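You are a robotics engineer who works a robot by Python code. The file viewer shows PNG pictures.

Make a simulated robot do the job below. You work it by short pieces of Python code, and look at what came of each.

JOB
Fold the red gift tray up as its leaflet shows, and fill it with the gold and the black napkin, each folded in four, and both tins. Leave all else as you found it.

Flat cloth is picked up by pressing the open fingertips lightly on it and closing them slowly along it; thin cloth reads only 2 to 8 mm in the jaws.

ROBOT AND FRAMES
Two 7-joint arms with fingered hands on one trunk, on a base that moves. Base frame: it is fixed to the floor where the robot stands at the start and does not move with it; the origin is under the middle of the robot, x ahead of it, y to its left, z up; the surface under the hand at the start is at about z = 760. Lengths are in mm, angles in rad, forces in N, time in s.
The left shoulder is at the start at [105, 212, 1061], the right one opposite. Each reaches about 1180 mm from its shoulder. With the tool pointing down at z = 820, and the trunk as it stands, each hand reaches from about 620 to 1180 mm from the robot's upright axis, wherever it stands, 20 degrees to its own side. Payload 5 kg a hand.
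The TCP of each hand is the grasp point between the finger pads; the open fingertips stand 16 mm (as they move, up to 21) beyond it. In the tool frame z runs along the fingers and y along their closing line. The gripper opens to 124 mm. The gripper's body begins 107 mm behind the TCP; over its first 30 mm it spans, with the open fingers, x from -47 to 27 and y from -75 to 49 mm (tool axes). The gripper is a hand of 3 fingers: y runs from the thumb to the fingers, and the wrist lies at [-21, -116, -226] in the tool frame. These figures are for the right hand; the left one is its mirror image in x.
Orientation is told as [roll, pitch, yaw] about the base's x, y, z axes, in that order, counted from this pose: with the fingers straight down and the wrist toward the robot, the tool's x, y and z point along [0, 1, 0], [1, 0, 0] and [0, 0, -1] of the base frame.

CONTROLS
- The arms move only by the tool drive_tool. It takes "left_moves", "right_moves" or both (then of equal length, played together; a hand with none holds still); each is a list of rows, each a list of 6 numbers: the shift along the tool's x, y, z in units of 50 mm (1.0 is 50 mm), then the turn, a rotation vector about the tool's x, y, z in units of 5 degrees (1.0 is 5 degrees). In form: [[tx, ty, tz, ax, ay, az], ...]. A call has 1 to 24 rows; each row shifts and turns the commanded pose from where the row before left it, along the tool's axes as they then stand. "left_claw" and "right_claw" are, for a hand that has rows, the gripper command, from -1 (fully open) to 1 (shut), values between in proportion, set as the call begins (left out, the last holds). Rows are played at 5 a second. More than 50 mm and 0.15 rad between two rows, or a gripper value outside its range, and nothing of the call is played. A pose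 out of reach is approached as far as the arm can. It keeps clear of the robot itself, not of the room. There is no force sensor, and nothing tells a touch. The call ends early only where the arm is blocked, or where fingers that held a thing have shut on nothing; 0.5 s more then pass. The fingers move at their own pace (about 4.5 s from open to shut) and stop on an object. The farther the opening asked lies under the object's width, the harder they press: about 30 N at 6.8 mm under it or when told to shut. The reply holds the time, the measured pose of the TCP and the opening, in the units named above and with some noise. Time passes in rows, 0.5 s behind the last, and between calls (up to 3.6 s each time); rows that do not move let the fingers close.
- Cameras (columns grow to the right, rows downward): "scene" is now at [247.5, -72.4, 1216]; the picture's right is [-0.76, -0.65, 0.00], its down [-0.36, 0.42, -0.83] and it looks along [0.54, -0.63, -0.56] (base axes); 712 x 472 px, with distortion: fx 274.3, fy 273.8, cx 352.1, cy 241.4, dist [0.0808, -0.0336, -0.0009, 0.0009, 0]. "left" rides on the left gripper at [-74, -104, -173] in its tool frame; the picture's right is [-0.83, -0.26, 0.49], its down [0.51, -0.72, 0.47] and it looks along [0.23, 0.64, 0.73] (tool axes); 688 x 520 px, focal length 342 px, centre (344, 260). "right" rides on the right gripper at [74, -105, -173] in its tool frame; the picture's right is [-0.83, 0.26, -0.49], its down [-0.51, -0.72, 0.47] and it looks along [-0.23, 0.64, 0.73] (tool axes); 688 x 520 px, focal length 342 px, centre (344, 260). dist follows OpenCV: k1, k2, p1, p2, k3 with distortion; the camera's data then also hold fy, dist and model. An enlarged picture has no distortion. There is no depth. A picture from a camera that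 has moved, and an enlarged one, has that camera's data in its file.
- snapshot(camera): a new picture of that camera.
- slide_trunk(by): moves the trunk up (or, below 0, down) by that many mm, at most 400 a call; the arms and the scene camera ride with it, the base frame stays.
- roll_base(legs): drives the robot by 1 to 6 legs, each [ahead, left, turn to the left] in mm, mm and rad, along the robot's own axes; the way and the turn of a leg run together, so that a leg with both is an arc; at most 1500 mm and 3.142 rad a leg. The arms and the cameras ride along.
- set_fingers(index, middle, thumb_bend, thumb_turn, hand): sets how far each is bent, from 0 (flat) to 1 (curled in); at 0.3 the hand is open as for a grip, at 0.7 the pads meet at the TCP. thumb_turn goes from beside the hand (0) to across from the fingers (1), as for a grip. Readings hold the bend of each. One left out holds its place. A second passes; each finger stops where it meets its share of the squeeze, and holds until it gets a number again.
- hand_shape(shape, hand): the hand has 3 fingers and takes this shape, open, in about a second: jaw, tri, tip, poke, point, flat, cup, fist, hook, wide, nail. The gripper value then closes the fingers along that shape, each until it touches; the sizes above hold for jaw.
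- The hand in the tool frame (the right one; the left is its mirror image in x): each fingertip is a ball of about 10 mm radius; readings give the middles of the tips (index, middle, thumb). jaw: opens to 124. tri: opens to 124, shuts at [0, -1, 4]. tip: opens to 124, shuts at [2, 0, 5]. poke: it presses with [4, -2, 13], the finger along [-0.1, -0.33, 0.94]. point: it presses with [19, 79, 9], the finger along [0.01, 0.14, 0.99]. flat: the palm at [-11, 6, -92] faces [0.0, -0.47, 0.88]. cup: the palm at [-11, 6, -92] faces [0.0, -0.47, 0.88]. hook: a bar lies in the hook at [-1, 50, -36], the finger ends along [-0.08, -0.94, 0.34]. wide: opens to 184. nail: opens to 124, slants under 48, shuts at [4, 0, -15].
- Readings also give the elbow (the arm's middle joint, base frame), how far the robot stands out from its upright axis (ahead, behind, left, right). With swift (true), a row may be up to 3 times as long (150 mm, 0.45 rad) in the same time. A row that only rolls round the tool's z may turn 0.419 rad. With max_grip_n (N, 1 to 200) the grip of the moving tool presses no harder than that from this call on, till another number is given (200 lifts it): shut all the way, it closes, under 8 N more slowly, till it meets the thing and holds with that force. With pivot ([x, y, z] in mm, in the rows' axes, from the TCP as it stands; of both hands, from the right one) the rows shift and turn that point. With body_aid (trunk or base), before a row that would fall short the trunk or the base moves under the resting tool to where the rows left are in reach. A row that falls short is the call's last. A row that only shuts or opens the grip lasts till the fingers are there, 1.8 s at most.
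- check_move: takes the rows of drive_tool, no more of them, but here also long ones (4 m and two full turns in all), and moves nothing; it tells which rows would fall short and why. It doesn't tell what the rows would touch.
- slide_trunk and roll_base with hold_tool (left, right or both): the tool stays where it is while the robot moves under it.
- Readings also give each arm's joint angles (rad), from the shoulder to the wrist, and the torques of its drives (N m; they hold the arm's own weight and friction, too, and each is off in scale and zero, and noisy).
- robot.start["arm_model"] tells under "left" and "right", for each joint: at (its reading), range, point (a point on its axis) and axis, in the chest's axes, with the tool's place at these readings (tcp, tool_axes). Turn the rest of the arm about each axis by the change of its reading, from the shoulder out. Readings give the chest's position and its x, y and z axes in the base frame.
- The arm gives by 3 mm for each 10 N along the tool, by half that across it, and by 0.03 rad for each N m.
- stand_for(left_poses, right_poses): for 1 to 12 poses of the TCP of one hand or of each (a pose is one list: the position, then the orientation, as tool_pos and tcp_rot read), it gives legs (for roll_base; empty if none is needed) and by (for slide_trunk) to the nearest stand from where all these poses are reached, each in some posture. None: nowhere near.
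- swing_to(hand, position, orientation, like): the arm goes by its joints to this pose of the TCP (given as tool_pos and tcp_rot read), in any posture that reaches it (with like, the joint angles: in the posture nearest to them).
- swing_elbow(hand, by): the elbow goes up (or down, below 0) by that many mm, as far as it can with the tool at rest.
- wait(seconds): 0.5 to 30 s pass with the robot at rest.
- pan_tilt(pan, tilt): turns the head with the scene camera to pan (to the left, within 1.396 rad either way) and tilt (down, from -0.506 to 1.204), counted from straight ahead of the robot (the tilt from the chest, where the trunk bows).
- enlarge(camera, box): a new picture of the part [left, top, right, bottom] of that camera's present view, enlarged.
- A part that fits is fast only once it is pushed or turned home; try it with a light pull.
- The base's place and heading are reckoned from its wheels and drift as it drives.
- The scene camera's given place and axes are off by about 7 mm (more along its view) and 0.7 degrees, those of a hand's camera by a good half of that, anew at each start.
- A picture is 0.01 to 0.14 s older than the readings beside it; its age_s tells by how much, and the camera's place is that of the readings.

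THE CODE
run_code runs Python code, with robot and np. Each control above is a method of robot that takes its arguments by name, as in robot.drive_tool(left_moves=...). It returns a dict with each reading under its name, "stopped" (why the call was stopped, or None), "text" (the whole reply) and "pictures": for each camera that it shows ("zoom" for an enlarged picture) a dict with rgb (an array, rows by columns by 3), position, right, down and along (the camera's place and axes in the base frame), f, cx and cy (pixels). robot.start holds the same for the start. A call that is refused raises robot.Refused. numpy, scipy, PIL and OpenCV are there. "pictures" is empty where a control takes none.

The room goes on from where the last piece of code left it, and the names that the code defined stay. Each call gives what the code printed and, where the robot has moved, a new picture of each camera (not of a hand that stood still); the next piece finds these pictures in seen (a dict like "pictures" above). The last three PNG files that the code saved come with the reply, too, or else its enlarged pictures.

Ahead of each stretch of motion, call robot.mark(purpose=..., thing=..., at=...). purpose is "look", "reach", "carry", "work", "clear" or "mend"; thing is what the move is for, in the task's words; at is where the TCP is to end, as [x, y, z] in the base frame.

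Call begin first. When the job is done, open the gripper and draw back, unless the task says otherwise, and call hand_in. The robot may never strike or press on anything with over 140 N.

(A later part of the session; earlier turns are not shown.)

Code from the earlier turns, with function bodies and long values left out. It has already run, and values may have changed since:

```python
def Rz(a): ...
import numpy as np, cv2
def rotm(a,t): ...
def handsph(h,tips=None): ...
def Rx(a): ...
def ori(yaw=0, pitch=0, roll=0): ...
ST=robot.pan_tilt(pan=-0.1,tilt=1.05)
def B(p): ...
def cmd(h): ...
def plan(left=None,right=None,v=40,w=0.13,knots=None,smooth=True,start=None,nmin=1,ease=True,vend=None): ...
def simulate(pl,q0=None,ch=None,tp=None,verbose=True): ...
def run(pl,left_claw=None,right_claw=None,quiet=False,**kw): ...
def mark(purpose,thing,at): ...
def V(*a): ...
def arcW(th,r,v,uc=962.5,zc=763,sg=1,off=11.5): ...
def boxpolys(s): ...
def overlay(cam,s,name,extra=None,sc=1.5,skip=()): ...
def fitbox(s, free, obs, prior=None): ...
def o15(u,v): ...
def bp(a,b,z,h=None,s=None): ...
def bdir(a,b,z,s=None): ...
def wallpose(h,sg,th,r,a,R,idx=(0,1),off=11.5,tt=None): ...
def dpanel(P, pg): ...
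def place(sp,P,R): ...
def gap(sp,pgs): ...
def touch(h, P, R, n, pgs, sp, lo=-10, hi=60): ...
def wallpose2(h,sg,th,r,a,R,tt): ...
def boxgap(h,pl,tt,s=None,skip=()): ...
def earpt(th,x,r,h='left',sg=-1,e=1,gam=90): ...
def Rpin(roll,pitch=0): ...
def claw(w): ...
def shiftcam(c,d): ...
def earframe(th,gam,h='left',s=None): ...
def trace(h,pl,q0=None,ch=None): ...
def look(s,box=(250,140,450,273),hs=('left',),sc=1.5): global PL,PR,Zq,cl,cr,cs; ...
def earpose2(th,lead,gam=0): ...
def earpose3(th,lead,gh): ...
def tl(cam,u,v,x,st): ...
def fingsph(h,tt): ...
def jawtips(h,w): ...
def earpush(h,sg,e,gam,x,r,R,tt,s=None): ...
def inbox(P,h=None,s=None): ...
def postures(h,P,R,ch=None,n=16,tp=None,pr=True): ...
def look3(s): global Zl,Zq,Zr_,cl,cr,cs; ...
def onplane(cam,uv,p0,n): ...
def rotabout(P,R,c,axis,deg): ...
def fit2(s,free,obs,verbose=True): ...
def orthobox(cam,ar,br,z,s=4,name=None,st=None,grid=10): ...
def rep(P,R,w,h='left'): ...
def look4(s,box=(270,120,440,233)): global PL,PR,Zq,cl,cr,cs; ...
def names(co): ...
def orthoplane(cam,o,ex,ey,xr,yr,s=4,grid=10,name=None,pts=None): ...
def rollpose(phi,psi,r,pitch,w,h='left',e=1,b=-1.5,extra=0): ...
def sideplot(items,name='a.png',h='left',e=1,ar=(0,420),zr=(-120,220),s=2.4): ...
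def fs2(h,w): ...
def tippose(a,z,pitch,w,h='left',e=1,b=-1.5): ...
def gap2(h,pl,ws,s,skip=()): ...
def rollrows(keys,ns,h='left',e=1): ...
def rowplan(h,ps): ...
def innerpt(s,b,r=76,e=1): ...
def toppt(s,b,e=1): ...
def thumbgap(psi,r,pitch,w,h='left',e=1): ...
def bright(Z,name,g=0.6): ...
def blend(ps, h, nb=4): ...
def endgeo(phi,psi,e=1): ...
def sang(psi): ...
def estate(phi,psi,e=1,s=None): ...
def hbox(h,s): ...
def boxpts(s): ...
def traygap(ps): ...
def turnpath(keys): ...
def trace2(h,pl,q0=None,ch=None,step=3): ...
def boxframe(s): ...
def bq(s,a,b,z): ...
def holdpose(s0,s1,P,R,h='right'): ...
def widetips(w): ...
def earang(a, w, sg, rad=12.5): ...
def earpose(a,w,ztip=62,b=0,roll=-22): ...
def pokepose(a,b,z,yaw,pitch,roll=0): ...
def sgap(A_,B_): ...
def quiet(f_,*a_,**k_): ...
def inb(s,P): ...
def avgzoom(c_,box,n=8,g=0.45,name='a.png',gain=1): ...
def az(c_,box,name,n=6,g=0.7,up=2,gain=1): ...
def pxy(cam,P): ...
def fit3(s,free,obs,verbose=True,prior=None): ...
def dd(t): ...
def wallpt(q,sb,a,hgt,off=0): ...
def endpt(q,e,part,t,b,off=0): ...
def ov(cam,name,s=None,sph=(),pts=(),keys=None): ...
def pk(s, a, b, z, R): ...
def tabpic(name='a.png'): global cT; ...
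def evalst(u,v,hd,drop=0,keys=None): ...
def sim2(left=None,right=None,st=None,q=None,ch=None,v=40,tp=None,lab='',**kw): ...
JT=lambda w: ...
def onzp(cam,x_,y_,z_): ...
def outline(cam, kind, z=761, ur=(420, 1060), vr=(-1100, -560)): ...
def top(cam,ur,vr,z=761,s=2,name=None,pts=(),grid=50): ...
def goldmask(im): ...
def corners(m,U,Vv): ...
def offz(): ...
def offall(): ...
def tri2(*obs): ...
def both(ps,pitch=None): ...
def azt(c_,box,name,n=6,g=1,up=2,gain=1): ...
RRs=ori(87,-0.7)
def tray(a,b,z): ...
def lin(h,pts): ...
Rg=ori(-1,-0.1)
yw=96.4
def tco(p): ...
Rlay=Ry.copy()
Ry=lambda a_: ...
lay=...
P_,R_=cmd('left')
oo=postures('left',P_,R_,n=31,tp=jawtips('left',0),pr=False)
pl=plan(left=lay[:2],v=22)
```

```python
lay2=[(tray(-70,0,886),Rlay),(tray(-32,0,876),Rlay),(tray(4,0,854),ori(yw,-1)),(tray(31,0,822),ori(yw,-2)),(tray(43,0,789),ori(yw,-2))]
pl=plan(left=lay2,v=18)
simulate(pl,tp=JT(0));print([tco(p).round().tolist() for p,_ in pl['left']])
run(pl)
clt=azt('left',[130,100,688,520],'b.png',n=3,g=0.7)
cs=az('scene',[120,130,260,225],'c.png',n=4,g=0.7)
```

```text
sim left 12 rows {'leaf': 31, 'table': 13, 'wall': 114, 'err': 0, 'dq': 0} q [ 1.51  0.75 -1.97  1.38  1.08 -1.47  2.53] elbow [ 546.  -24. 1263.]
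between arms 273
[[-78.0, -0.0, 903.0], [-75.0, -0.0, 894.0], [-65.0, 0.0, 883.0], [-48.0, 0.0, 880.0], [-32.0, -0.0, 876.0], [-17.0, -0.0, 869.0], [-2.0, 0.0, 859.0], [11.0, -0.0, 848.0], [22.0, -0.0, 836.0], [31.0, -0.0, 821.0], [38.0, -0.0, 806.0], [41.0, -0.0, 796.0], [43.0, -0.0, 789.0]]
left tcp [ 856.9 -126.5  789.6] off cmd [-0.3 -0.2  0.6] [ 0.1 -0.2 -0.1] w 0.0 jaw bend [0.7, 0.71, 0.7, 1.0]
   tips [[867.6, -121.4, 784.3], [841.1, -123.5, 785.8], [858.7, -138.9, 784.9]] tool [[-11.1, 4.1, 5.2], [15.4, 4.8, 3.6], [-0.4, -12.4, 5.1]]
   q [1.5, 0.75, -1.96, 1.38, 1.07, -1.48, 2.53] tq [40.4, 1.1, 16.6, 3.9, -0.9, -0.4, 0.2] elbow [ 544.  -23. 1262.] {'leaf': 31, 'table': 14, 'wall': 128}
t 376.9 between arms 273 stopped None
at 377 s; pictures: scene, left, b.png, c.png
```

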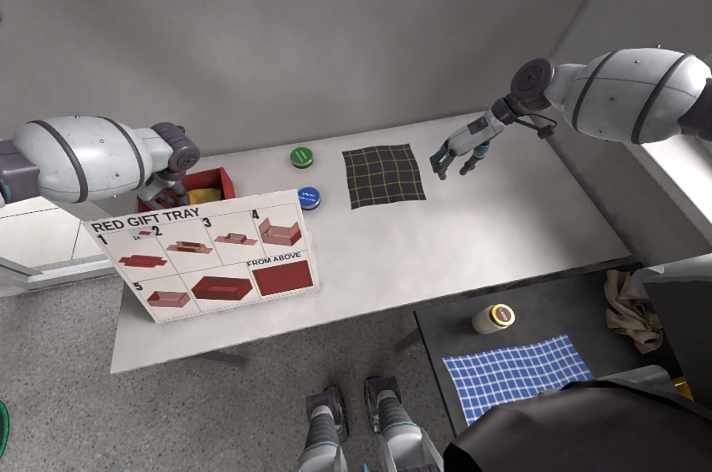

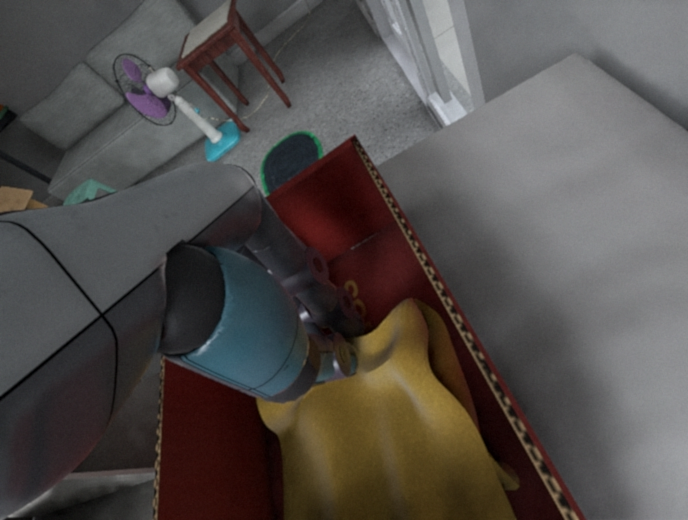

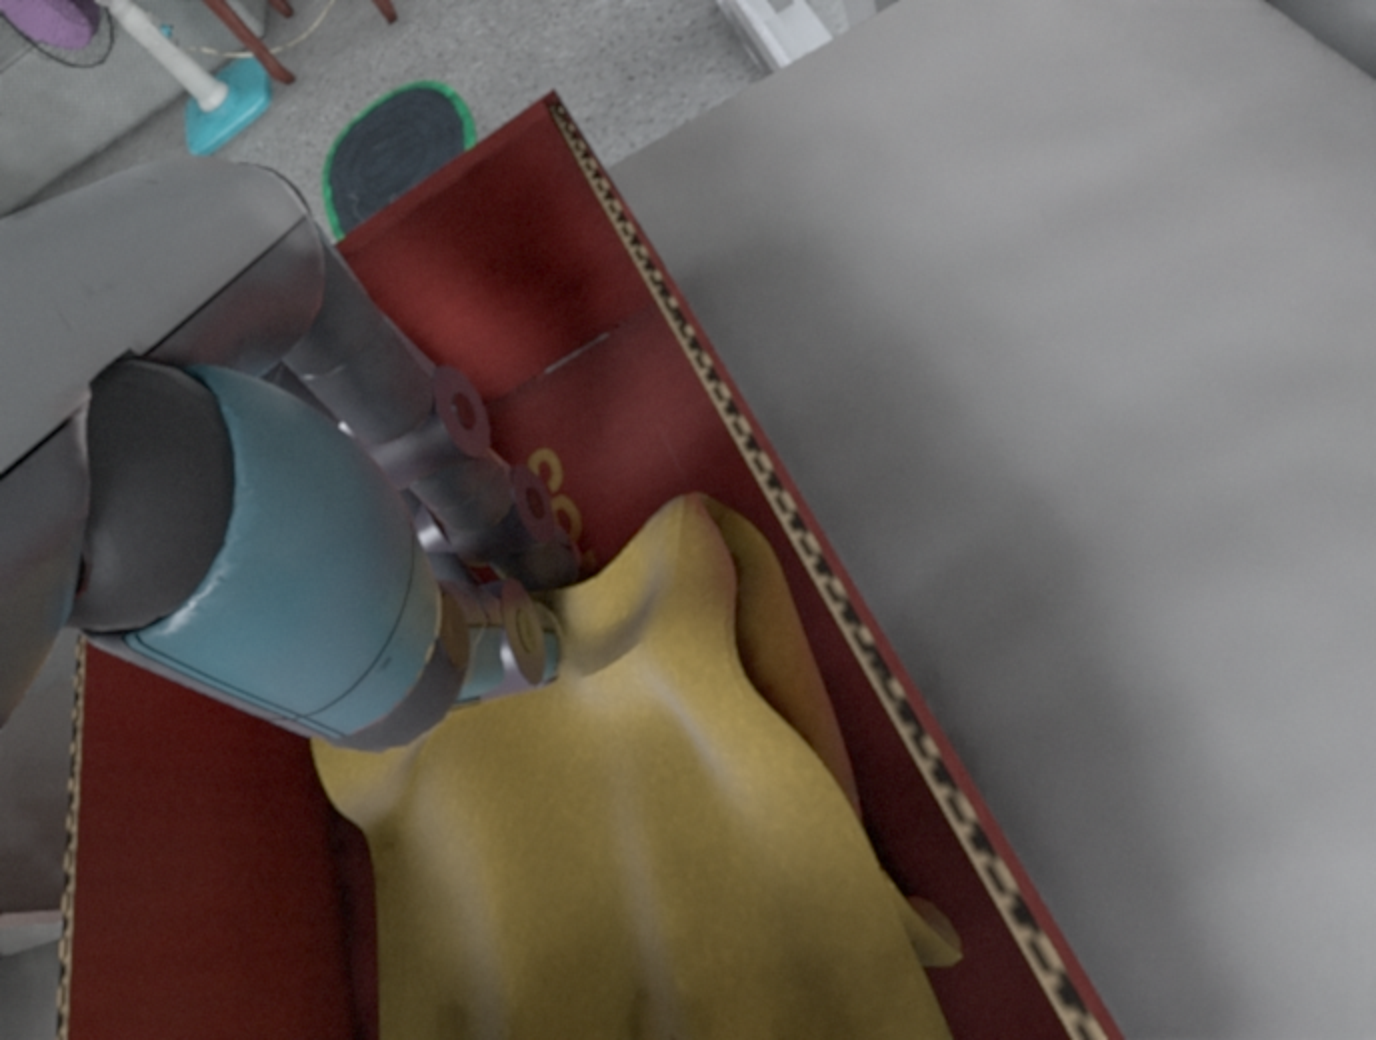

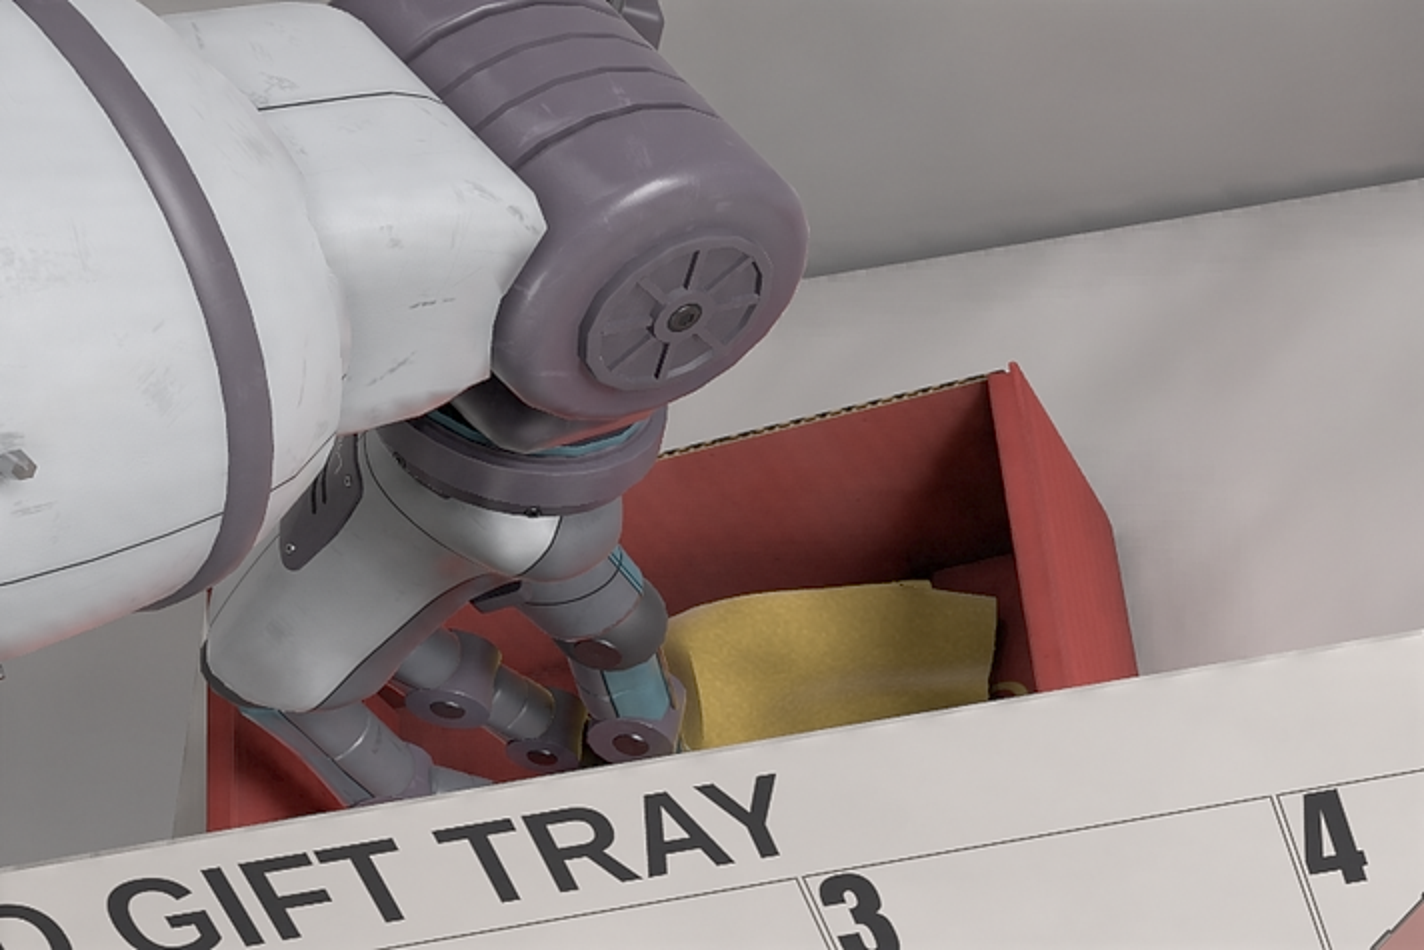

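```python
Re_=ori(yw,-2)
mark('clear','gold napkin',tray(20,0,930))
pts=[(tray(45,0,789),Re_),(tray(47,0,790),Re_),(tray(48,0,792),ori(yw,-1)),(tray(48,0,797),ori(yw,-1)),(tray(48,0,808),Rlay),(tray(47,0,828),Rlay),(tray(43,0,858),Rlay),(tray(34,0,892),Rlay),(tray(18,0,922),Rlay),(tray(0,0,940),Rlay)]
pl=lin('left',pts);simulate(pl,tp=JT(24))
run(pl,left_claw=claw(24))
clt=azt('left',[230,200,640,520],'b.png',n=4,g=0.7)
cs=az('scene',[120,130,260,225],'c.png',n=4,g=0.7)
```

```text
sim left 10 rows {'leaf': 30, 'table': 12, 'wall': 122, 'err': 0, 'dq': 0} q [ 1.69  0.78 -1.91  1.57  1.15 -1.72  2.55] elbow [ 549.  -12. 1332.]
between arms 273
left tcp [ 861.7 -169.1  938.9] off cmd [-0.3 -0.1 -1.1] [-0.1  0.2 -0. ] w 23.8 jaw bend [0.62, 0.62, 0.62, 1.0]
   tips [[867.6, -145.8, 933.9], [844.4, -149.5, 934.4], [864.4, -192.0, 934.7]] tool [[-8.4, 22.6, 4.9], [15.0, 21.5, 4.5], [-0.1, -23.0, 4.2]]
   q [1.69, 0.78, -1.92, 1.57, 1.16, -1.72, 2.55] tq [43.6, -1.1, 19.8, 2.4, -1.2, -0.7, 0.1] elbow [ 549.  -13. 1333.] {'leaf': 141, 'table': 164, 'wall': 121}
t 379.4 between arms 273 stopped None
at 379 s; pictures: scene, left, b.png, c.png
```

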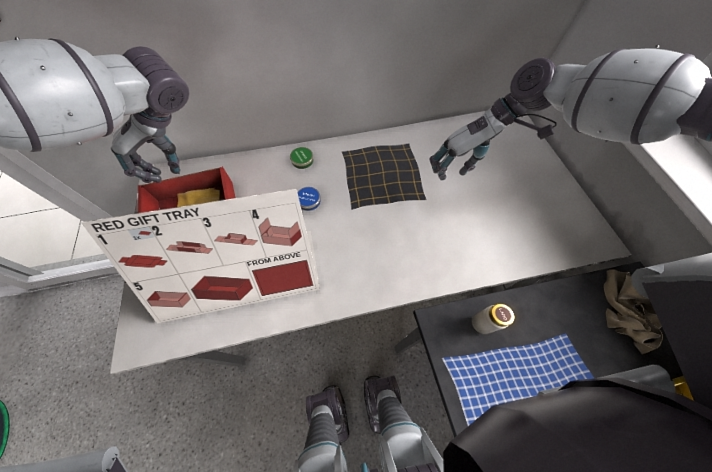

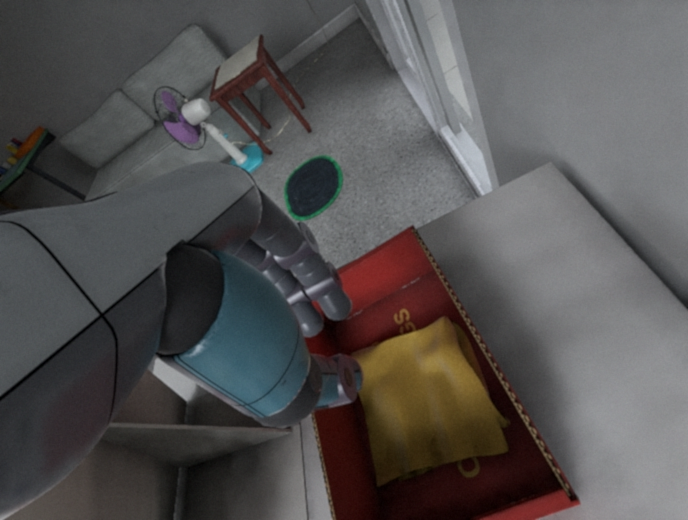

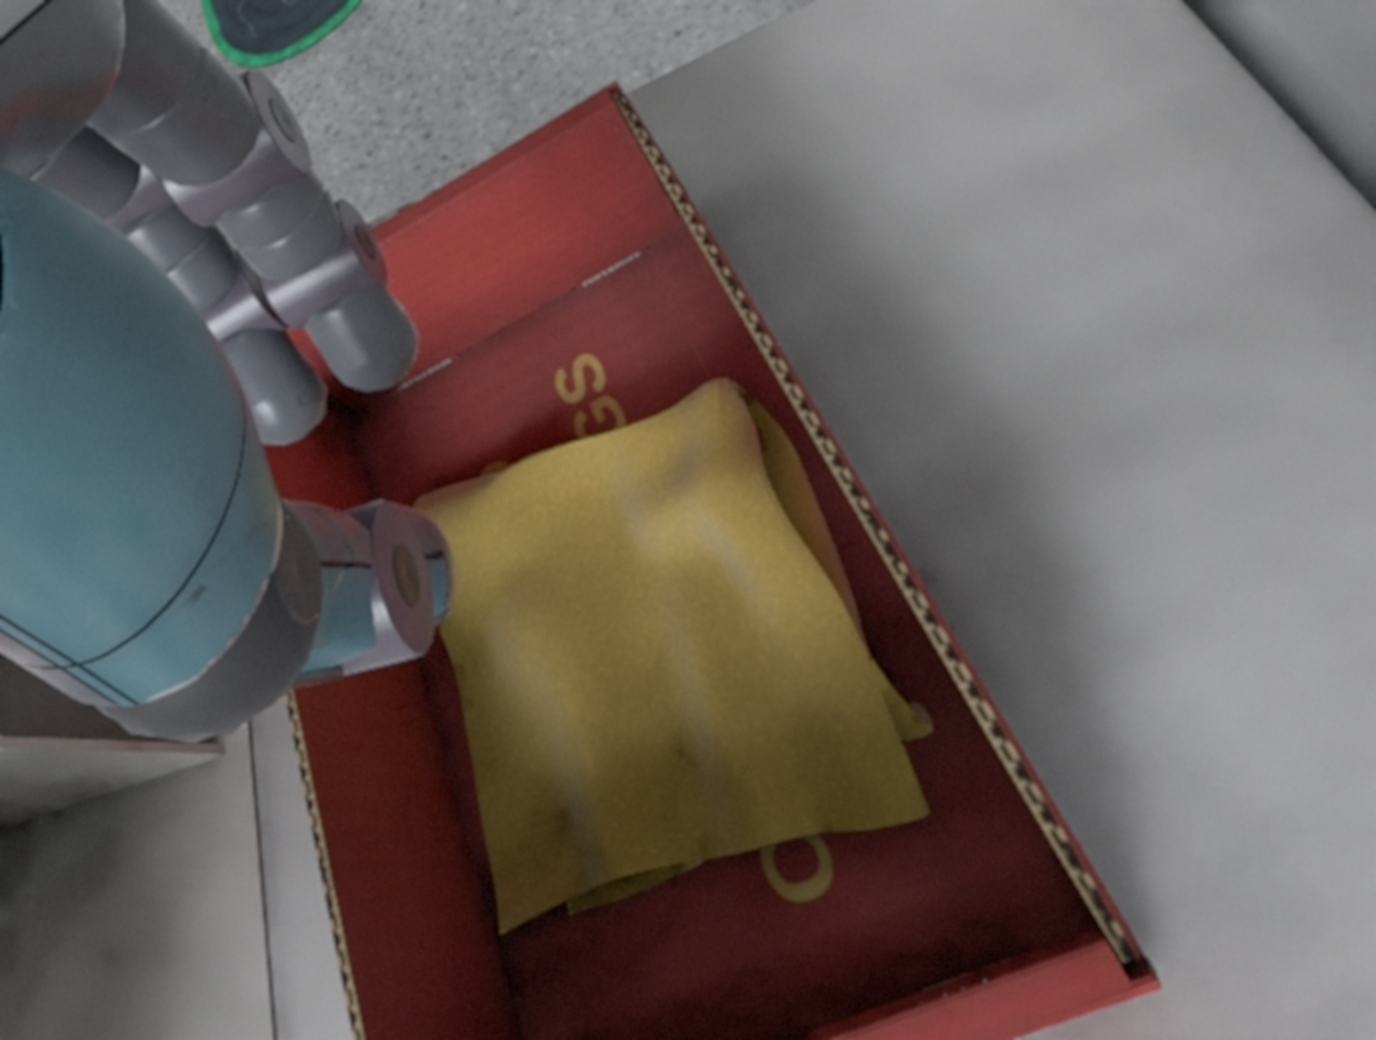

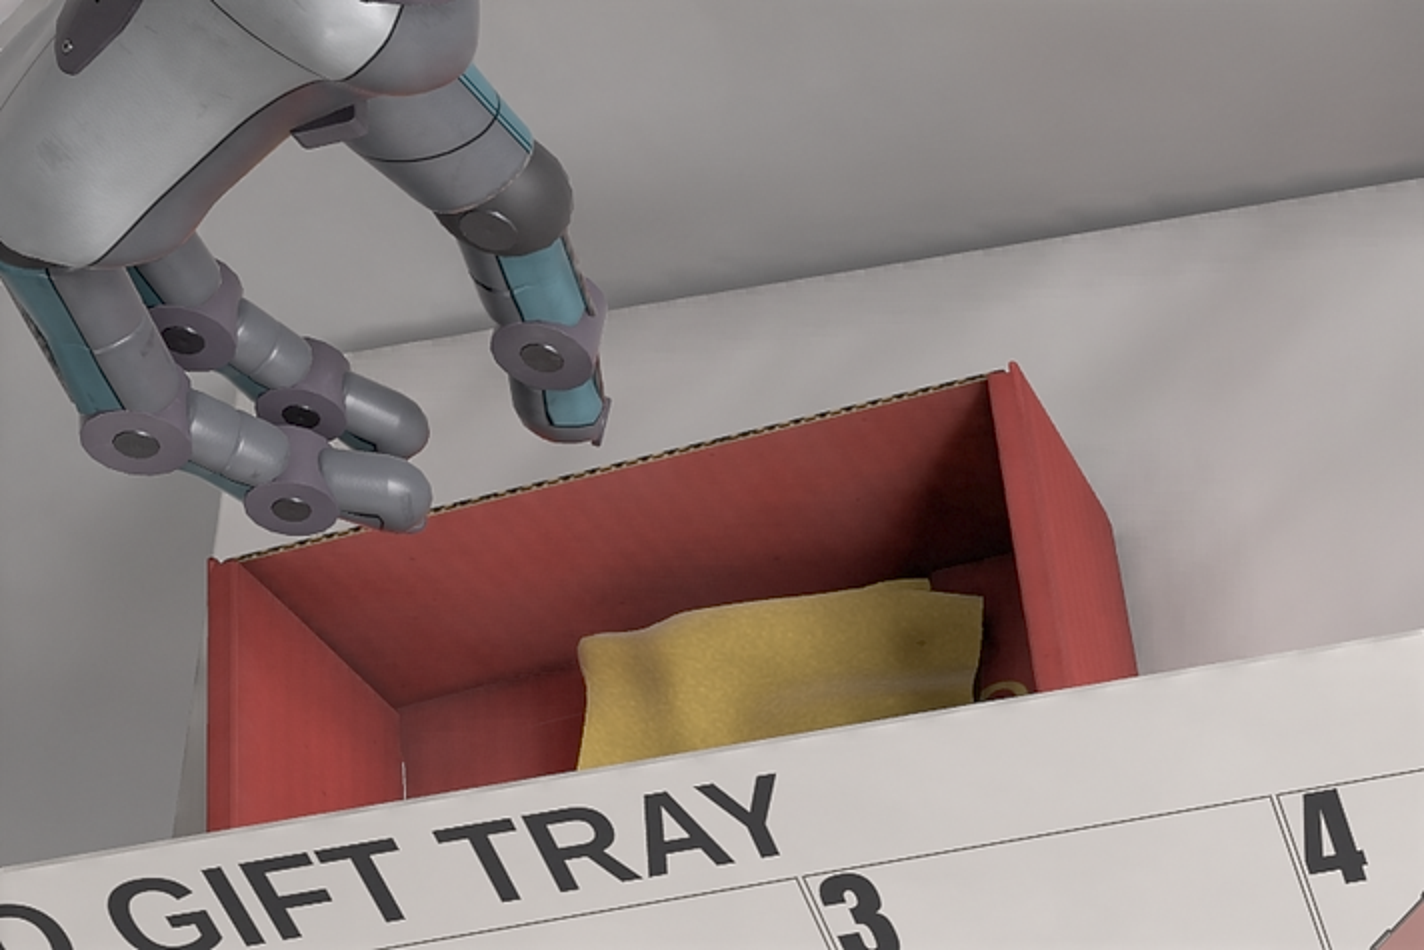

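```python
for nm,px,z_ in [('fold near',(415,502),772),('fold far',(722,379),778),('top hem corner',(502,935),768),('top crease corner',(930,815),768),('under crease corner',(932,730),765),('inner corner',(570,912),765)]:
    print(nm,tco(onzp(clt,*px,z_)).round())
top(clt,(760,970),(-300,-40),z=768,s=4,name='t2.png',grid=20)
cb=az('scene',[330,132,440,220],'c.png',n=6,g=0.8)
top(cb,(700,1040),(-950,-610),z=761,s=3,name='t1.png',grid=20)
```

```text
fold near [ 65. -57. 772.]
fold far [ 50.  56. 778.]
top hem corner [-62. -73. 768.]
top crease corner [-74.  48. 768.]
under crease corner [-57.  59. 765.]
inner corner [-63. -53. 765.]
at 379 s; pictures: t2.png, c.png, t1.png
```

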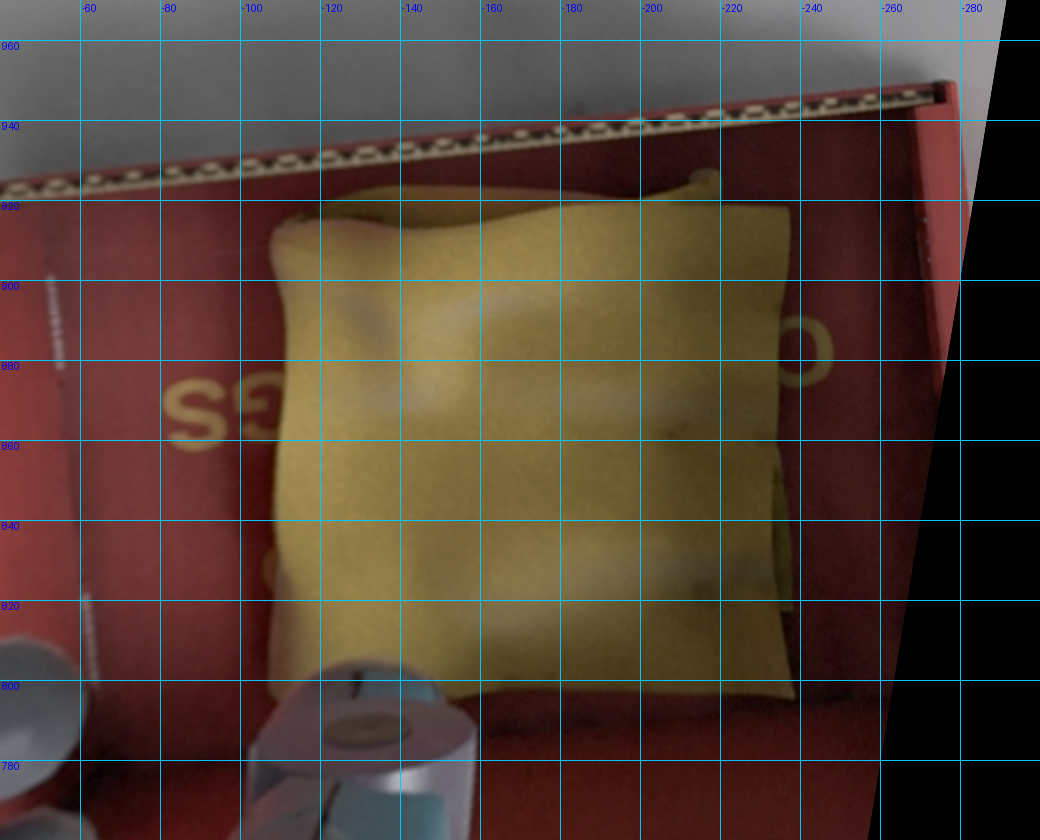

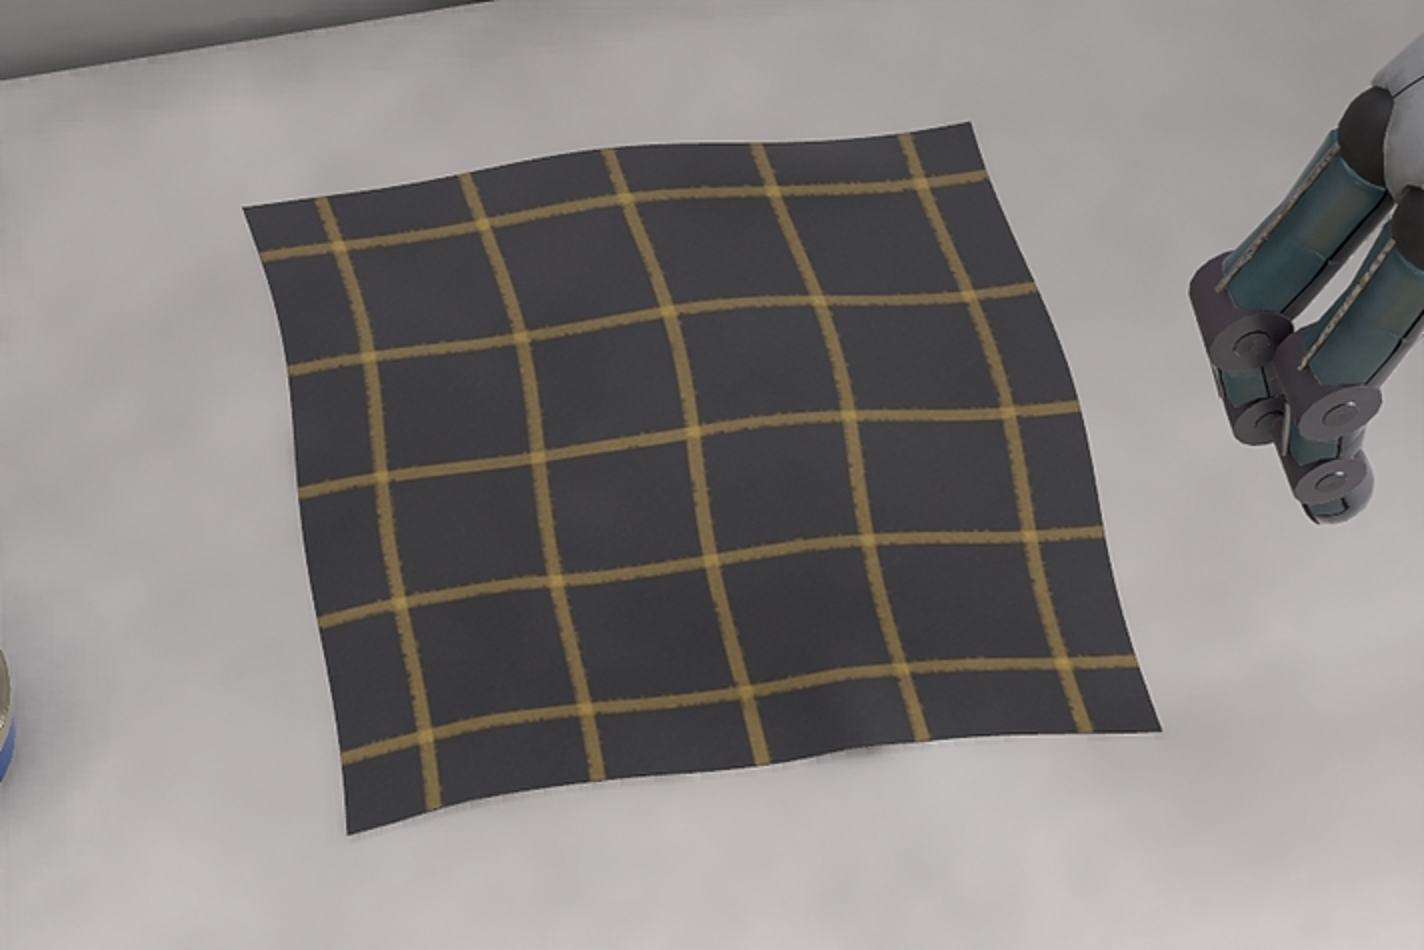

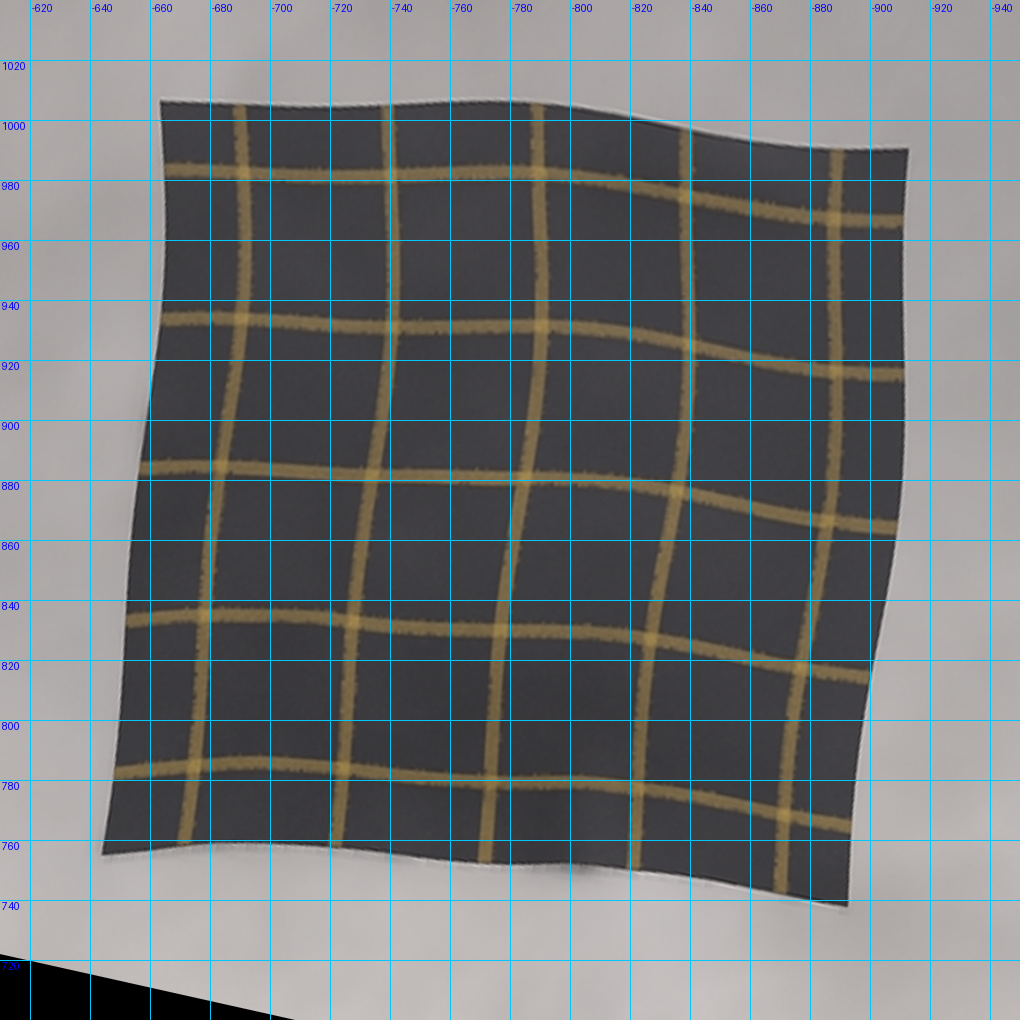

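```python
ct=az('scene',[270,135,345,220],'c.png',n=6,g=0.8)
def pp(h,P_,R_,w_=38,mx=150):
    print(h,np.round(P_))
    for ang,q,E,c in postures(h,P_,R_,tp=jawtips(h,w_),pr=False,n=9):
        if ang<=mx: print('  ',round(ang),q.round(2),E.round(),{k:round(v) for k,v in c.items()})
pp('left',V(888,-680,773),ori(-4,0))
pp('right',V(873,-883,777),ori(-4,0))
pp('right',V(862,-210,790),ori(96,0))
pp('right',V(855,-95,890),ori(96,0))
```

```text
left [ 888. -680.  773.]
   38 [ 1.76 -0.11 -2.55  1.32  0.86 -0.68  2.06] [ 655. -399. 1344.] {'leaf': 60, 'table': -3, 'wall': 158}
   56 [ 1.65  0.02 -2.32  1.32  0.77 -0.82  1.88] [ 657. -344. 1296.] {'leaf': 38, 'table': -3, 'wall': 158}
   75 [ 1.49  0.13 -2.04  1.32  0.65 -0.95  1.68] [ 642. -296. 1230.] {'leaf': 8, 'table': -3, 'wall': 158}
   94 [ 1.3   0.19 -1.74  1.32  0.5  -1.07  1.47] [ 612. -270. 1158.] {'leaf': -26, 'table': -3, 'wall': 158}
   112 [ 1.11  0.19 -1.44  1.32  0.35 -1.15  1.26] [ 569. -268. 1087.] {'leaf': -64, 'table': -3, 'wall': 158}
   131 [ 0.92  0.14 -1.15  1.32  0.17 -1.21  1.04] [ 519. -289. 1026.] {'leaf': -80, 'table': -3, 'wall': 158}
   150 [ 0.76  0.04 -0.87  1.32 -0.   -1.23  0.82] [ 466. -333.  980.] {'leaf': -65, 'table': -3, 'wall': 158}
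right [ 873. -883.  777.]
   56 [ 1.66  0.85 -2.28  1.57  0.49 -0.56  1.65] [  506. -1088.  1314.] {'leaf': 282, 'table': 1, 'wall': 173}
   75 [ 1.34  0.95 -1.79  1.57  0.56 -0.68  1.29] [  451. -1115.  1238.] {'leaf': 282, 'table': 1, 'wall': 173}
   94 [ 0.96  0.94 -1.25  1.57  0.56 -0.81  0.99] [  400. -1111.  1156.] {'leaf': 282, 'table': 1, 'wall': 173}
   112 [ 0.67  0.82 -0.78  1.57  0.51 -0.93  0.72] [  358. -1077.  1074.] {'leaf': 282, 'table': 1, 'wall': 173}
   131 [ 0.5   0.63 -0.43  1.57  0.43 -1.04  0.46] [  330. -1016.  1004.] {'leaf': 282, 'table': 1, 'wall': 173}
   150 [ 0.43  0.42 -0.15  1.57  0.32 -1.13  0.21] [ 318. -935.  951.] {'leaf': 282, 'table': 1, 'wall': 173}
right [ 862. -210.  790.]
   19 [ 1.5  -0.31 -2.35  0.57  2.84 -0.72 -1.39] [ 608. -579. 1235.] {'leaf': 49, 'table': 14, 'wall': 143}
   38 [ 1.54 -0.36 -2.55  0.57 -0.01  0.71  1.66] [ 606. -564. 1249.] {'leaf': 53, 'table': 14, 'wall': 143}
   56 [ 1.5  -0.31 -2.33  0.57 -0.32  0.72  1.76] [ 608. -580. 1234.] {'leaf': 48, 'table': 14, 'wall': 143}
   75 [ 1.41 -0.25 -1.99  0.57  2.36 -0.77 -1.25] [ 604. -598. 1204.] {'leaf': 34, 'table': 14, 'wall': 143}
   75 [ 1.43 -0.26 -2.05  0.57 -0.71  0.76  1.88] [ 605. -596. 1209.] {'leaf': 36, 'table': 14, 'wall': 143}
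   94 [ 1.33 -0.23 -1.7   0.57  2.01 -0.85 -1.17] [ 596. -606. 1177.] {'leaf': 18, 'table': 14, 'wall': 143}
   94 [ 1.34 -0.23 -1.75  0.57 -1.09  0.84  1.96] [ 597. -606. 1181.] {'leaf': 21, 'table': 14, 'wall': 143}
   94 [ 1.37 -0.24 -1.83  0.57  2.16 -0.81 -1.2 ] [ 600. -604. 1189.] {'leaf': 25, 'table': 14, 'wall': 143}
   112 [ 1.24 -0.23 -1.4   0.57  1.67 -0.94 -1.14] [ 582. -606. 1149.] {'leaf': 1, 'table': 14, 'wall': 143}
   112 [ 1.25 -0.23 -1.43  0.57 -1.44  0.93  2.  ] [ 583. -606. 1152.] {'leaf': 3, 'table': 14, 'wall': 143}
   112 [ 1.3  -0.23 -1.61  0.57 -1.24  0.88  1.99] [ 592. -607. 1168.] {'leaf': 13, 'table': 14, 'wall': 143}
   131 [ 1.15 -0.26 -1.1   0.57  1.35 -1.04 -1.15] [ 564. -596. 1125.] {'leaf': -15, 'table': 14, 'wall': 143}
   131 [ 1.16 -0.25 -1.13  0.57 -1.77  1.03  2.  ] [ 566. -597. 1127.] {'leaf': -14, 'table': 14, 'wall': 143}
   150 [ 1.08 -0.31 -0.81  0.57  1.06 -1.13 -1.18] [ 546. -579. 1108.] {'leaf': -28, 'table': 14, 'wall': 143}
   150 [ 1.08 -0.3  -0.84  0.57 -2.06  1.12  1.96] [ 547. -581. 1109.] {'leaf': -27, 'table': 14, 'wall': 143}
right [855. -95. 890.]
at 379 s; pictures: c.png
```

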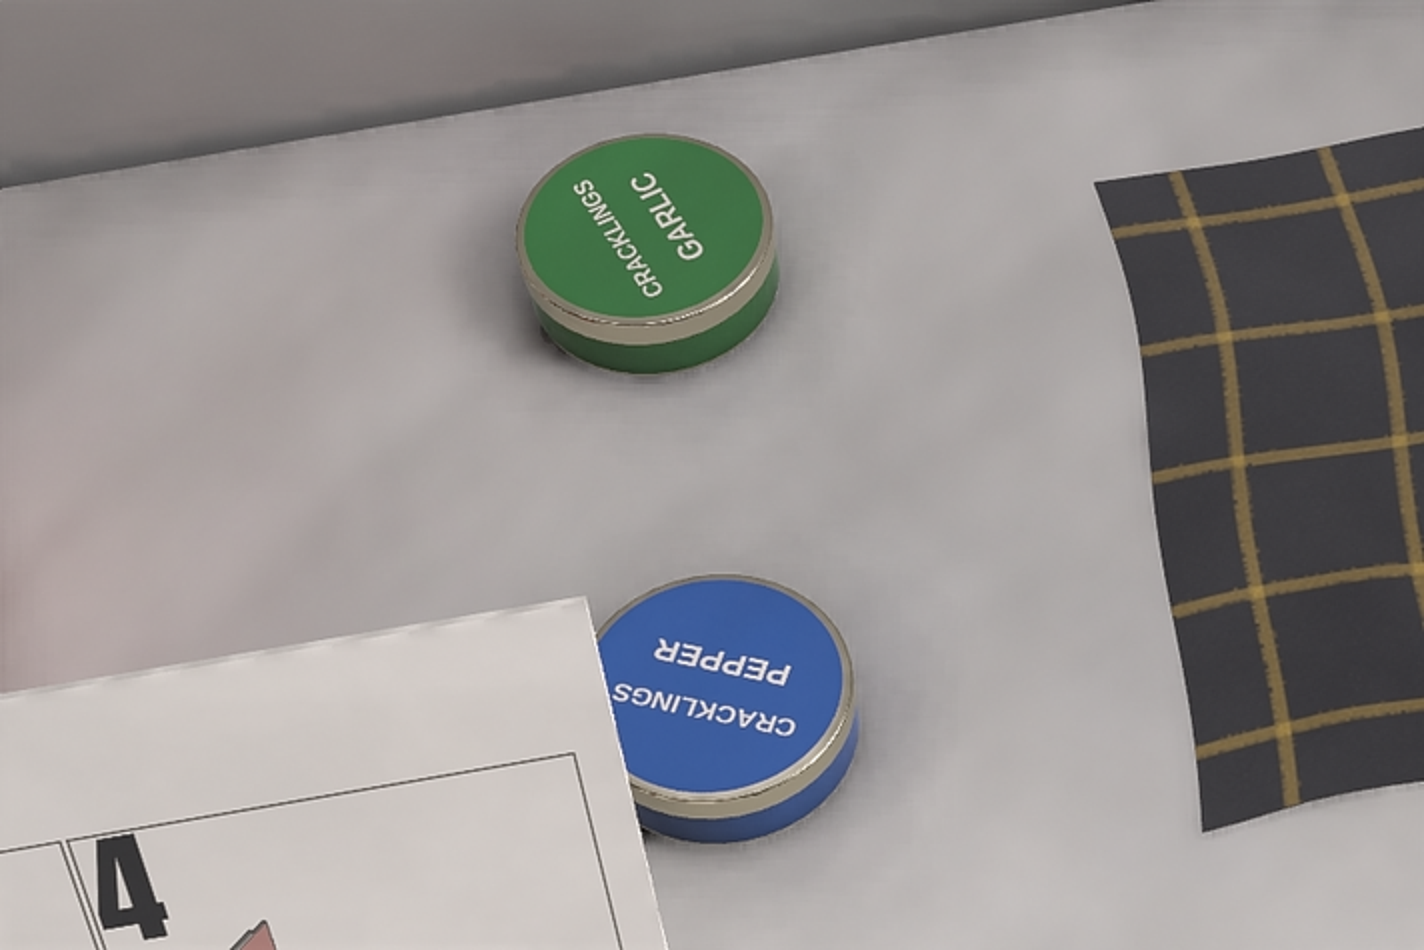

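```python
pp('left',V(984,-786,773),ori(-94,0),mx=115)
pp('right',V(788,-770,777),ori(86,0),mx=115)
pp('left',V(785,-770,773),ori(-94,0),mx=115)
pp('right',V(987,-786,777),ori(86,0),mx=115)
for P_,y_ in [(V(800,-800,773),-4),(V(700,-800,773),-4),(V(740,-760,773),40),(V(680,-740,773),45)]:
    print('yaw',y_);pp('left',P_,ori(y_,0),mx=100)
```

```text
left [ 984. -786.  773.]
right [ 788. -770.  777.]
   38 [ 1.74  0.7  -2.44  1.45  2.84 -0.51 -1.8 ] [  553. -1039.  1336.] {'leaf': 232, 'table': 1, 'wall': 237}
   56 [ 1.64  0.77 -2.26  1.45  2.57 -0.56 -1.61] [  531. -1061.  1307.] {'leaf': 232, 'table': 1, 'wall': 237}
   56 [ 1.64  0.77 -2.26  1.45 -0.57  0.55  1.53] [  531. -1061.  1307.] {'leaf': 232, 'table': 1, 'wall': 237}
   75 [ 1.37  0.86 -1.81  1.45  2.12 -0.72 -1.35] [  483. -1088.  1236.] {'leaf': 232, 'table': 1, 'wall': 237}
   75 [ 1.37  0.86 -1.81  1.45 -1.02  0.72  1.8 ] [  483. -1088.  1236.] {'leaf': 232, 'table': 1, 'wall': 237}
   94 [ 1.05  0.86 -1.31  1.45  1.8  -0.92 -1.23] [  438. -1087.  1158.] {'leaf': 232, 'table': 1, 'wall': 237}
   94 [ 1.05  0.86 -1.31  1.45 -1.34  0.92  1.91] [  438. -1087.  1158.] {'leaf': 232, 'table': 1, 'wall': 237}
   112 [ 0.78  0.76 -0.86  1.45  1.55 -1.15 -1.2 ] [  400. -1057.  1081.] {'leaf': 232, 'table': 1, 'wall': 237}
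   112 [ 0.78  0.76 -0.86  1.45 -1.6   1.15  1.94] [  400. -1057.  1081.] {'leaf': 232, 'table': 1, 'wall': 237}
left [ 785. -770.  773.]
   38 [ 1.67 -0.05 -2.4   1.18  2.84 -0.34 -1.34] [ 655. -376. 1303.] {'leaf': 55, 'table': -3, 'wall': 224}
   56 [ 1.62 -0.01 -2.3   1.18  2.58 -0.37 -1.17] [ 654. -358. 1284.] {'leaf': 46, 'table': -3, 'wall': 224}
   56 [ 1.63 -0.01 -2.31  1.18 -0.55  0.37  1.97] [ 654. -359. 1285.] {'leaf': 46, 'table': -3, 'wall': 224}
   75 [ 1.48  0.09 -2.02  1.18  2.04 -0.51 -0.87] [ 641. -317. 1225.] {'leaf': 19, 'table': -3, 'wall': 224}
   75 [ 1.48  0.09 -2.02  1.18 -1.1   0.51  2.27] [ 641. -317. 1225.] {'leaf': 19, 'table': -3, 'wall': 224}
   94 [ 1.31  0.14 -1.72  1.18  1.7  -0.69 -0.77] [ 615. -295. 1160.] {'leaf': -10, 'table': -3, 'wall': 224}
   94 [ 1.31  0.14 -1.72  1.18 -1.45  0.69  2.37] [ 615. -295. 1160.] {'leaf': -10, 'table': -3, 'wall': 224}
   112 [ 1.13  0.14 -1.42  1.18  1.43 -0.88 -0.77] [ 578. -294. 1096.] {'leaf': -50, 'table': -3, 'wall': 224}
   112 [ 1.13  0.14 -1.42  1.18 -1.71  0.88  2.37] [ 578. -294. 1096.] {'leaf': -50, 'table': -3, 'wall': 224}
right [ 987. -786.  777.]
   0 [ 1.5   0.28 -2.55  0.43  0.11  1.1   1.2 ] [ 619. -862. 1225.] {'leaf': 334, 'table': 1, 'wall': 38}
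   19 [ 1.44  0.33 -2.16  0.42  2.84 -1.11 -1.85] [ 610. -878. 1211.] {'leaf': 338, 'table': 1, 'wall': 38}
   38 [ 1.48  0.31 -2.38  0.43 -0.06  1.1   1.24] [ 616. -870. 1220.] {'leaf': 336, 'table': 1, 'wall': 38}
   56 [ 1.41  0.35 -1.98  0.42  2.66 -1.12 -1.81] [ 605. -882. 1203.] {'leaf': 339, 'table': 1, 'wall': 38}
   56 [ 1.43  0.34 -2.1   0.43 -0.36  1.11  1.3 ] [ 608. -880. 1208.] {'leaf': 339, 'table': 1, 'wall': 38}
   75 [ 1.36  0.36 -1.73  0.42  2.4  -1.15 -1.77] [ 599. -886. 1190.] {'leaf': 339, 'table': 1, 'wall': 38}
   75 [ 1.38  0.36 -1.81  0.43 -0.65  1.14  1.36] [ 601. -886. 1194.] {'leaf': 339, 'table': 1, 'wall': 38}
   94 [ 1.31  0.36 -1.45  0.42  2.13 -1.19 -1.73] [ 592. -886. 1175.] {'leaf': 336, 'table': 1, 'wall': 38}
   94 [ 1.32  0.37 -1.52  0.43 -0.94  1.18  1.41] [ 594. -887. 1179.] {'leaf': 337, 'table': 1, 'wall': 38}
   94 [ 1.3   0.36 -1.4   0.43 -1.06  1.2   1.42] [ 591. -886. 1172.] {'leaf': 336, 'table': 1, 'wall': 38}
   112 [ 1.24  0.35 -1.13  0.42  1.83 -1.25 -1.7 ] [ 586. -882. 1158.] {'leaf': 332, 'table': 1, 'wall': 38}
   112 [ 1.26  0.35 -1.22  0.43 -1.23  1.24  1.44] [ 587. -884. 1163.] {'leaf': 333, 'table': 1, 'wall': 38}
   112 [ 1.24  0.34 -1.09  0.43 -1.35  1.26  1.45] [ 585. -881. 1156.] {'leaf': 331, 'table': 1, 'wall': 38}
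yaw -4
left [ 800. -800.  773.]
   38 [ 1.76 -0.33 -2.55  1.33  0.96 -0.8   2.17] [ 627. -501. 1345.] {'leaf': 120, 'table': -3, 'wall': 246}
   56 [ 1.65 -0.2  -2.34  1.33  0.83 -0.94  2.02] [ 640. -446. 1296.] {'leaf': 86, 'table': -3, 'wall': 246}
   75 [ 1.49 -0.08 -2.1   1.33  0.68 -1.09  1.84] [ 636. -396. 1230.] {'leaf': 41, 'table': -3, 'wall': 246}
   94 [ 1.31 -0.01 -1.84  1.33  0.5  -1.2   1.65] [ 612. -364. 1158.] {'leaf': 1, 'table': -3, 'wall': 246}
yaw -4
left [ 700. -800.  773.]
   56 [ 1.68 -0.23 -2.37  1.55  0.77 -1.08  2.23] [ 638. -460. 1311.] {'leaf': 104, 'table': -3, 'wall': 346}
   75 [ 1.51 -0.09 -2.15  1.55  0.62 -1.23  2.03] [ 637. -400. 1236.] {'leaf': 55, 'table': -3, 'wall': 346}
   94 [ 1.31  0.01 -1.92  1.55  0.45 -1.35  1.82] [ 611. -356. 1154.] {'leaf': 19, 'table': -3, 'wall': 346}
yaw 40
left [ 740. -760.  773.]
   56 [ 1.65 -0.3  -2.35  1.33  1.2  -1.33  2.57] [ 626. -490. 1297.] {'leaf': 119, 'table': -3, 'wall': 310}
   75 [ 1.49 -0.18 -2.12  1.33  0.97 -1.52  2.47] [ 627. -440. 1230.] {'leaf': 75, 'table': -3, 'wall': 310}
   94 [ 1.31 -0.1  -1.88  1.33  0.71 -1.67  2.33] [ 606. -406. 1158.] {'leaf': 40, 'table': -3, 'wall': 310}
yaw 45
left [ 680. -740.  773.]
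   56 [ 1.67 -0.3  -2.36  1.47  1.24 -1.39  2.76] [ 627. -491. 1306.] {'leaf': 125, 'table': -3, 'wall': 371}
   75 [ 1.5  -0.17 -2.15  1.47  1.02 -1.59  2.66] [ 629. -434. 1234.] {'leaf': 77, 'table': -3, 'wall': 371}
   94 [ 1.31 -0.07 -1.92  1.47  0.76 -1.77  2.52] [ 607. -393. 1155.] {'leaf': 43, 'table': -3, 'wall': 371}
at 379 s; pictures: none, as the robot has not moved
```

```python
print(handsph('left').round())
# middle line along v (scene coords)
for px in [(299,492),(383,478),(538,457),(694,432),(848,414),(1009,411),(1080,407)]: print(onzp(cb,*px,761).round(1))
ST0={h:cmd(h) for h in ('left','right')};Q0={h:np.array(ST[h+'_joint angles']) for h in ('left','right')}
for dl,dr in [(0,0),(-6,6)]:
    print('=====',dl,dr)
    gL=V(889,-676,773);gR=V(872,-885,777)
    st,q=sim2(left=[(V(875,-330,945),ori(75,0)),(V(890,-540,920),ori(25,0)),(gL+V(0,0,55),ori(-4+dl,0))],right=[(V(790,-950,885),ori(60,0)),(V(850,-920,865),ori(20,0)),(gR+V(0,0,55),ori(-4+dr,0))],st=ST0,q=Q0,tp=JT(36),lab='approach')
    st,q=sim2(left=[(gL,ori(-4+dl,0))],right=[(gR,ori(-4+dr,0))],st=st,q=q,tp=JT(36),lab='down')
```

```text
[[  21. -116. -226.   62.]
 [  21. -100. -205.   50.]
 [  21.  -80. -180.   42.]
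 [  15.  -55. -150.   36.]
 [  20.  -30. -140.   24.]
 [  19.   -8. -128.   22.]
 [  17.   14. -116.   19.]
 [  16.   36. -104.   17.]
 [  -8.  -30. -140.   22.]
 [  -8.   -8. -128.   20.]
 [  -9.   14. -116.   19.]
 [  -9.   36. -104.   17.]
 [  -0.  -95. -185.   14.]
 [ -26. -101. -185.   14.]
 [ -52. -107. -184.   14.]
 [ -78. -113. -184.   14.]
 [ -78. -112. -182.   26.]]
[ 884.3 -656.7  761. ]
[ 883.9 -683.9  761. ]
[ 881.4 -733.9  761. ]
[ 880.4 -785.1  761. ]
[ 876.8 -835.3  761. ]
[ 866.7 -886.1  761. ]
[ 863.3 -908.9  761. ]
===== 0 0
-- approach
sim left 17 rows {'leaf': 55, 'table': 52, 'wall': 121, 'err': 0, 'dq': 1} q [ 1.59  0.15 -2.06  1.42  0.72 -0.98  1.69] elbow [ 653. -284. 1277.]
sim right 17 rows {'leaf': 286, 'table': 56, 'wall': 174, 'err': 0, 'dq': 3} q [ 1.29  1.01 -1.62  1.66  0.63 -0.78  1.15] elbow [  427. -1133.  1241.]
between arms 2
-- down
sim left 2 rows {'leaf': 14, 'table': -3, 'wall': 157, 'err': 0, 'dq': 0} q [ 1.52  0.12 -2.08  1.32  0.67 -0.93  1.7 ] elbow [ 645. -299. 1240.]
sim right 2 rows {'leaf': 284, 'table': 1, 'wall': 174, 'err': 0, 'dq': 0} q [ 1.23  0.96 -1.63  1.57  0.56 -0.72  1.19] elbow [  434. -1118.  1214.]
between arms 2
===== -6 6
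-- approach
sim left 17 rows {'leaf': 56, 'table': 52, 'wall': 121, 'err': 0, 'dq': 1} q [ 1.6   0.17 -2.07  1.43  0.72 -0.91  1.61] elbow [ 653. -276. 1281.]
sim right 17 rows {'leaf': 295, 'table': 56, 'wall': 174, 'err': 0, 'dq': 3} q [ 1.31  1.02 -1.64  1.65  0.69 -0.7   1.02] elbow [  425. -1135.  1246.]
between arms 26
-- down
sim left 2 rows {'leaf': 16, 'table': -3, 'wall': 156, 'err': 0, 'dq': 0} q [ 1.52  0.14 -2.09  1.33  0.66 -0.86  1.63] elbow [ 646. -291. 1244.]
sim right 2 rows {'leaf': 293, 'table': 1, 'wall': 174, 'err': 0, 'dq': 0} q [ 1.24  0.97 -1.64  1.56  0.62 -0.64  1.06] elbow [  433. -1121.  1219.]
between arms 26
at 379 s; pictures: none, as the robot has not moved
```

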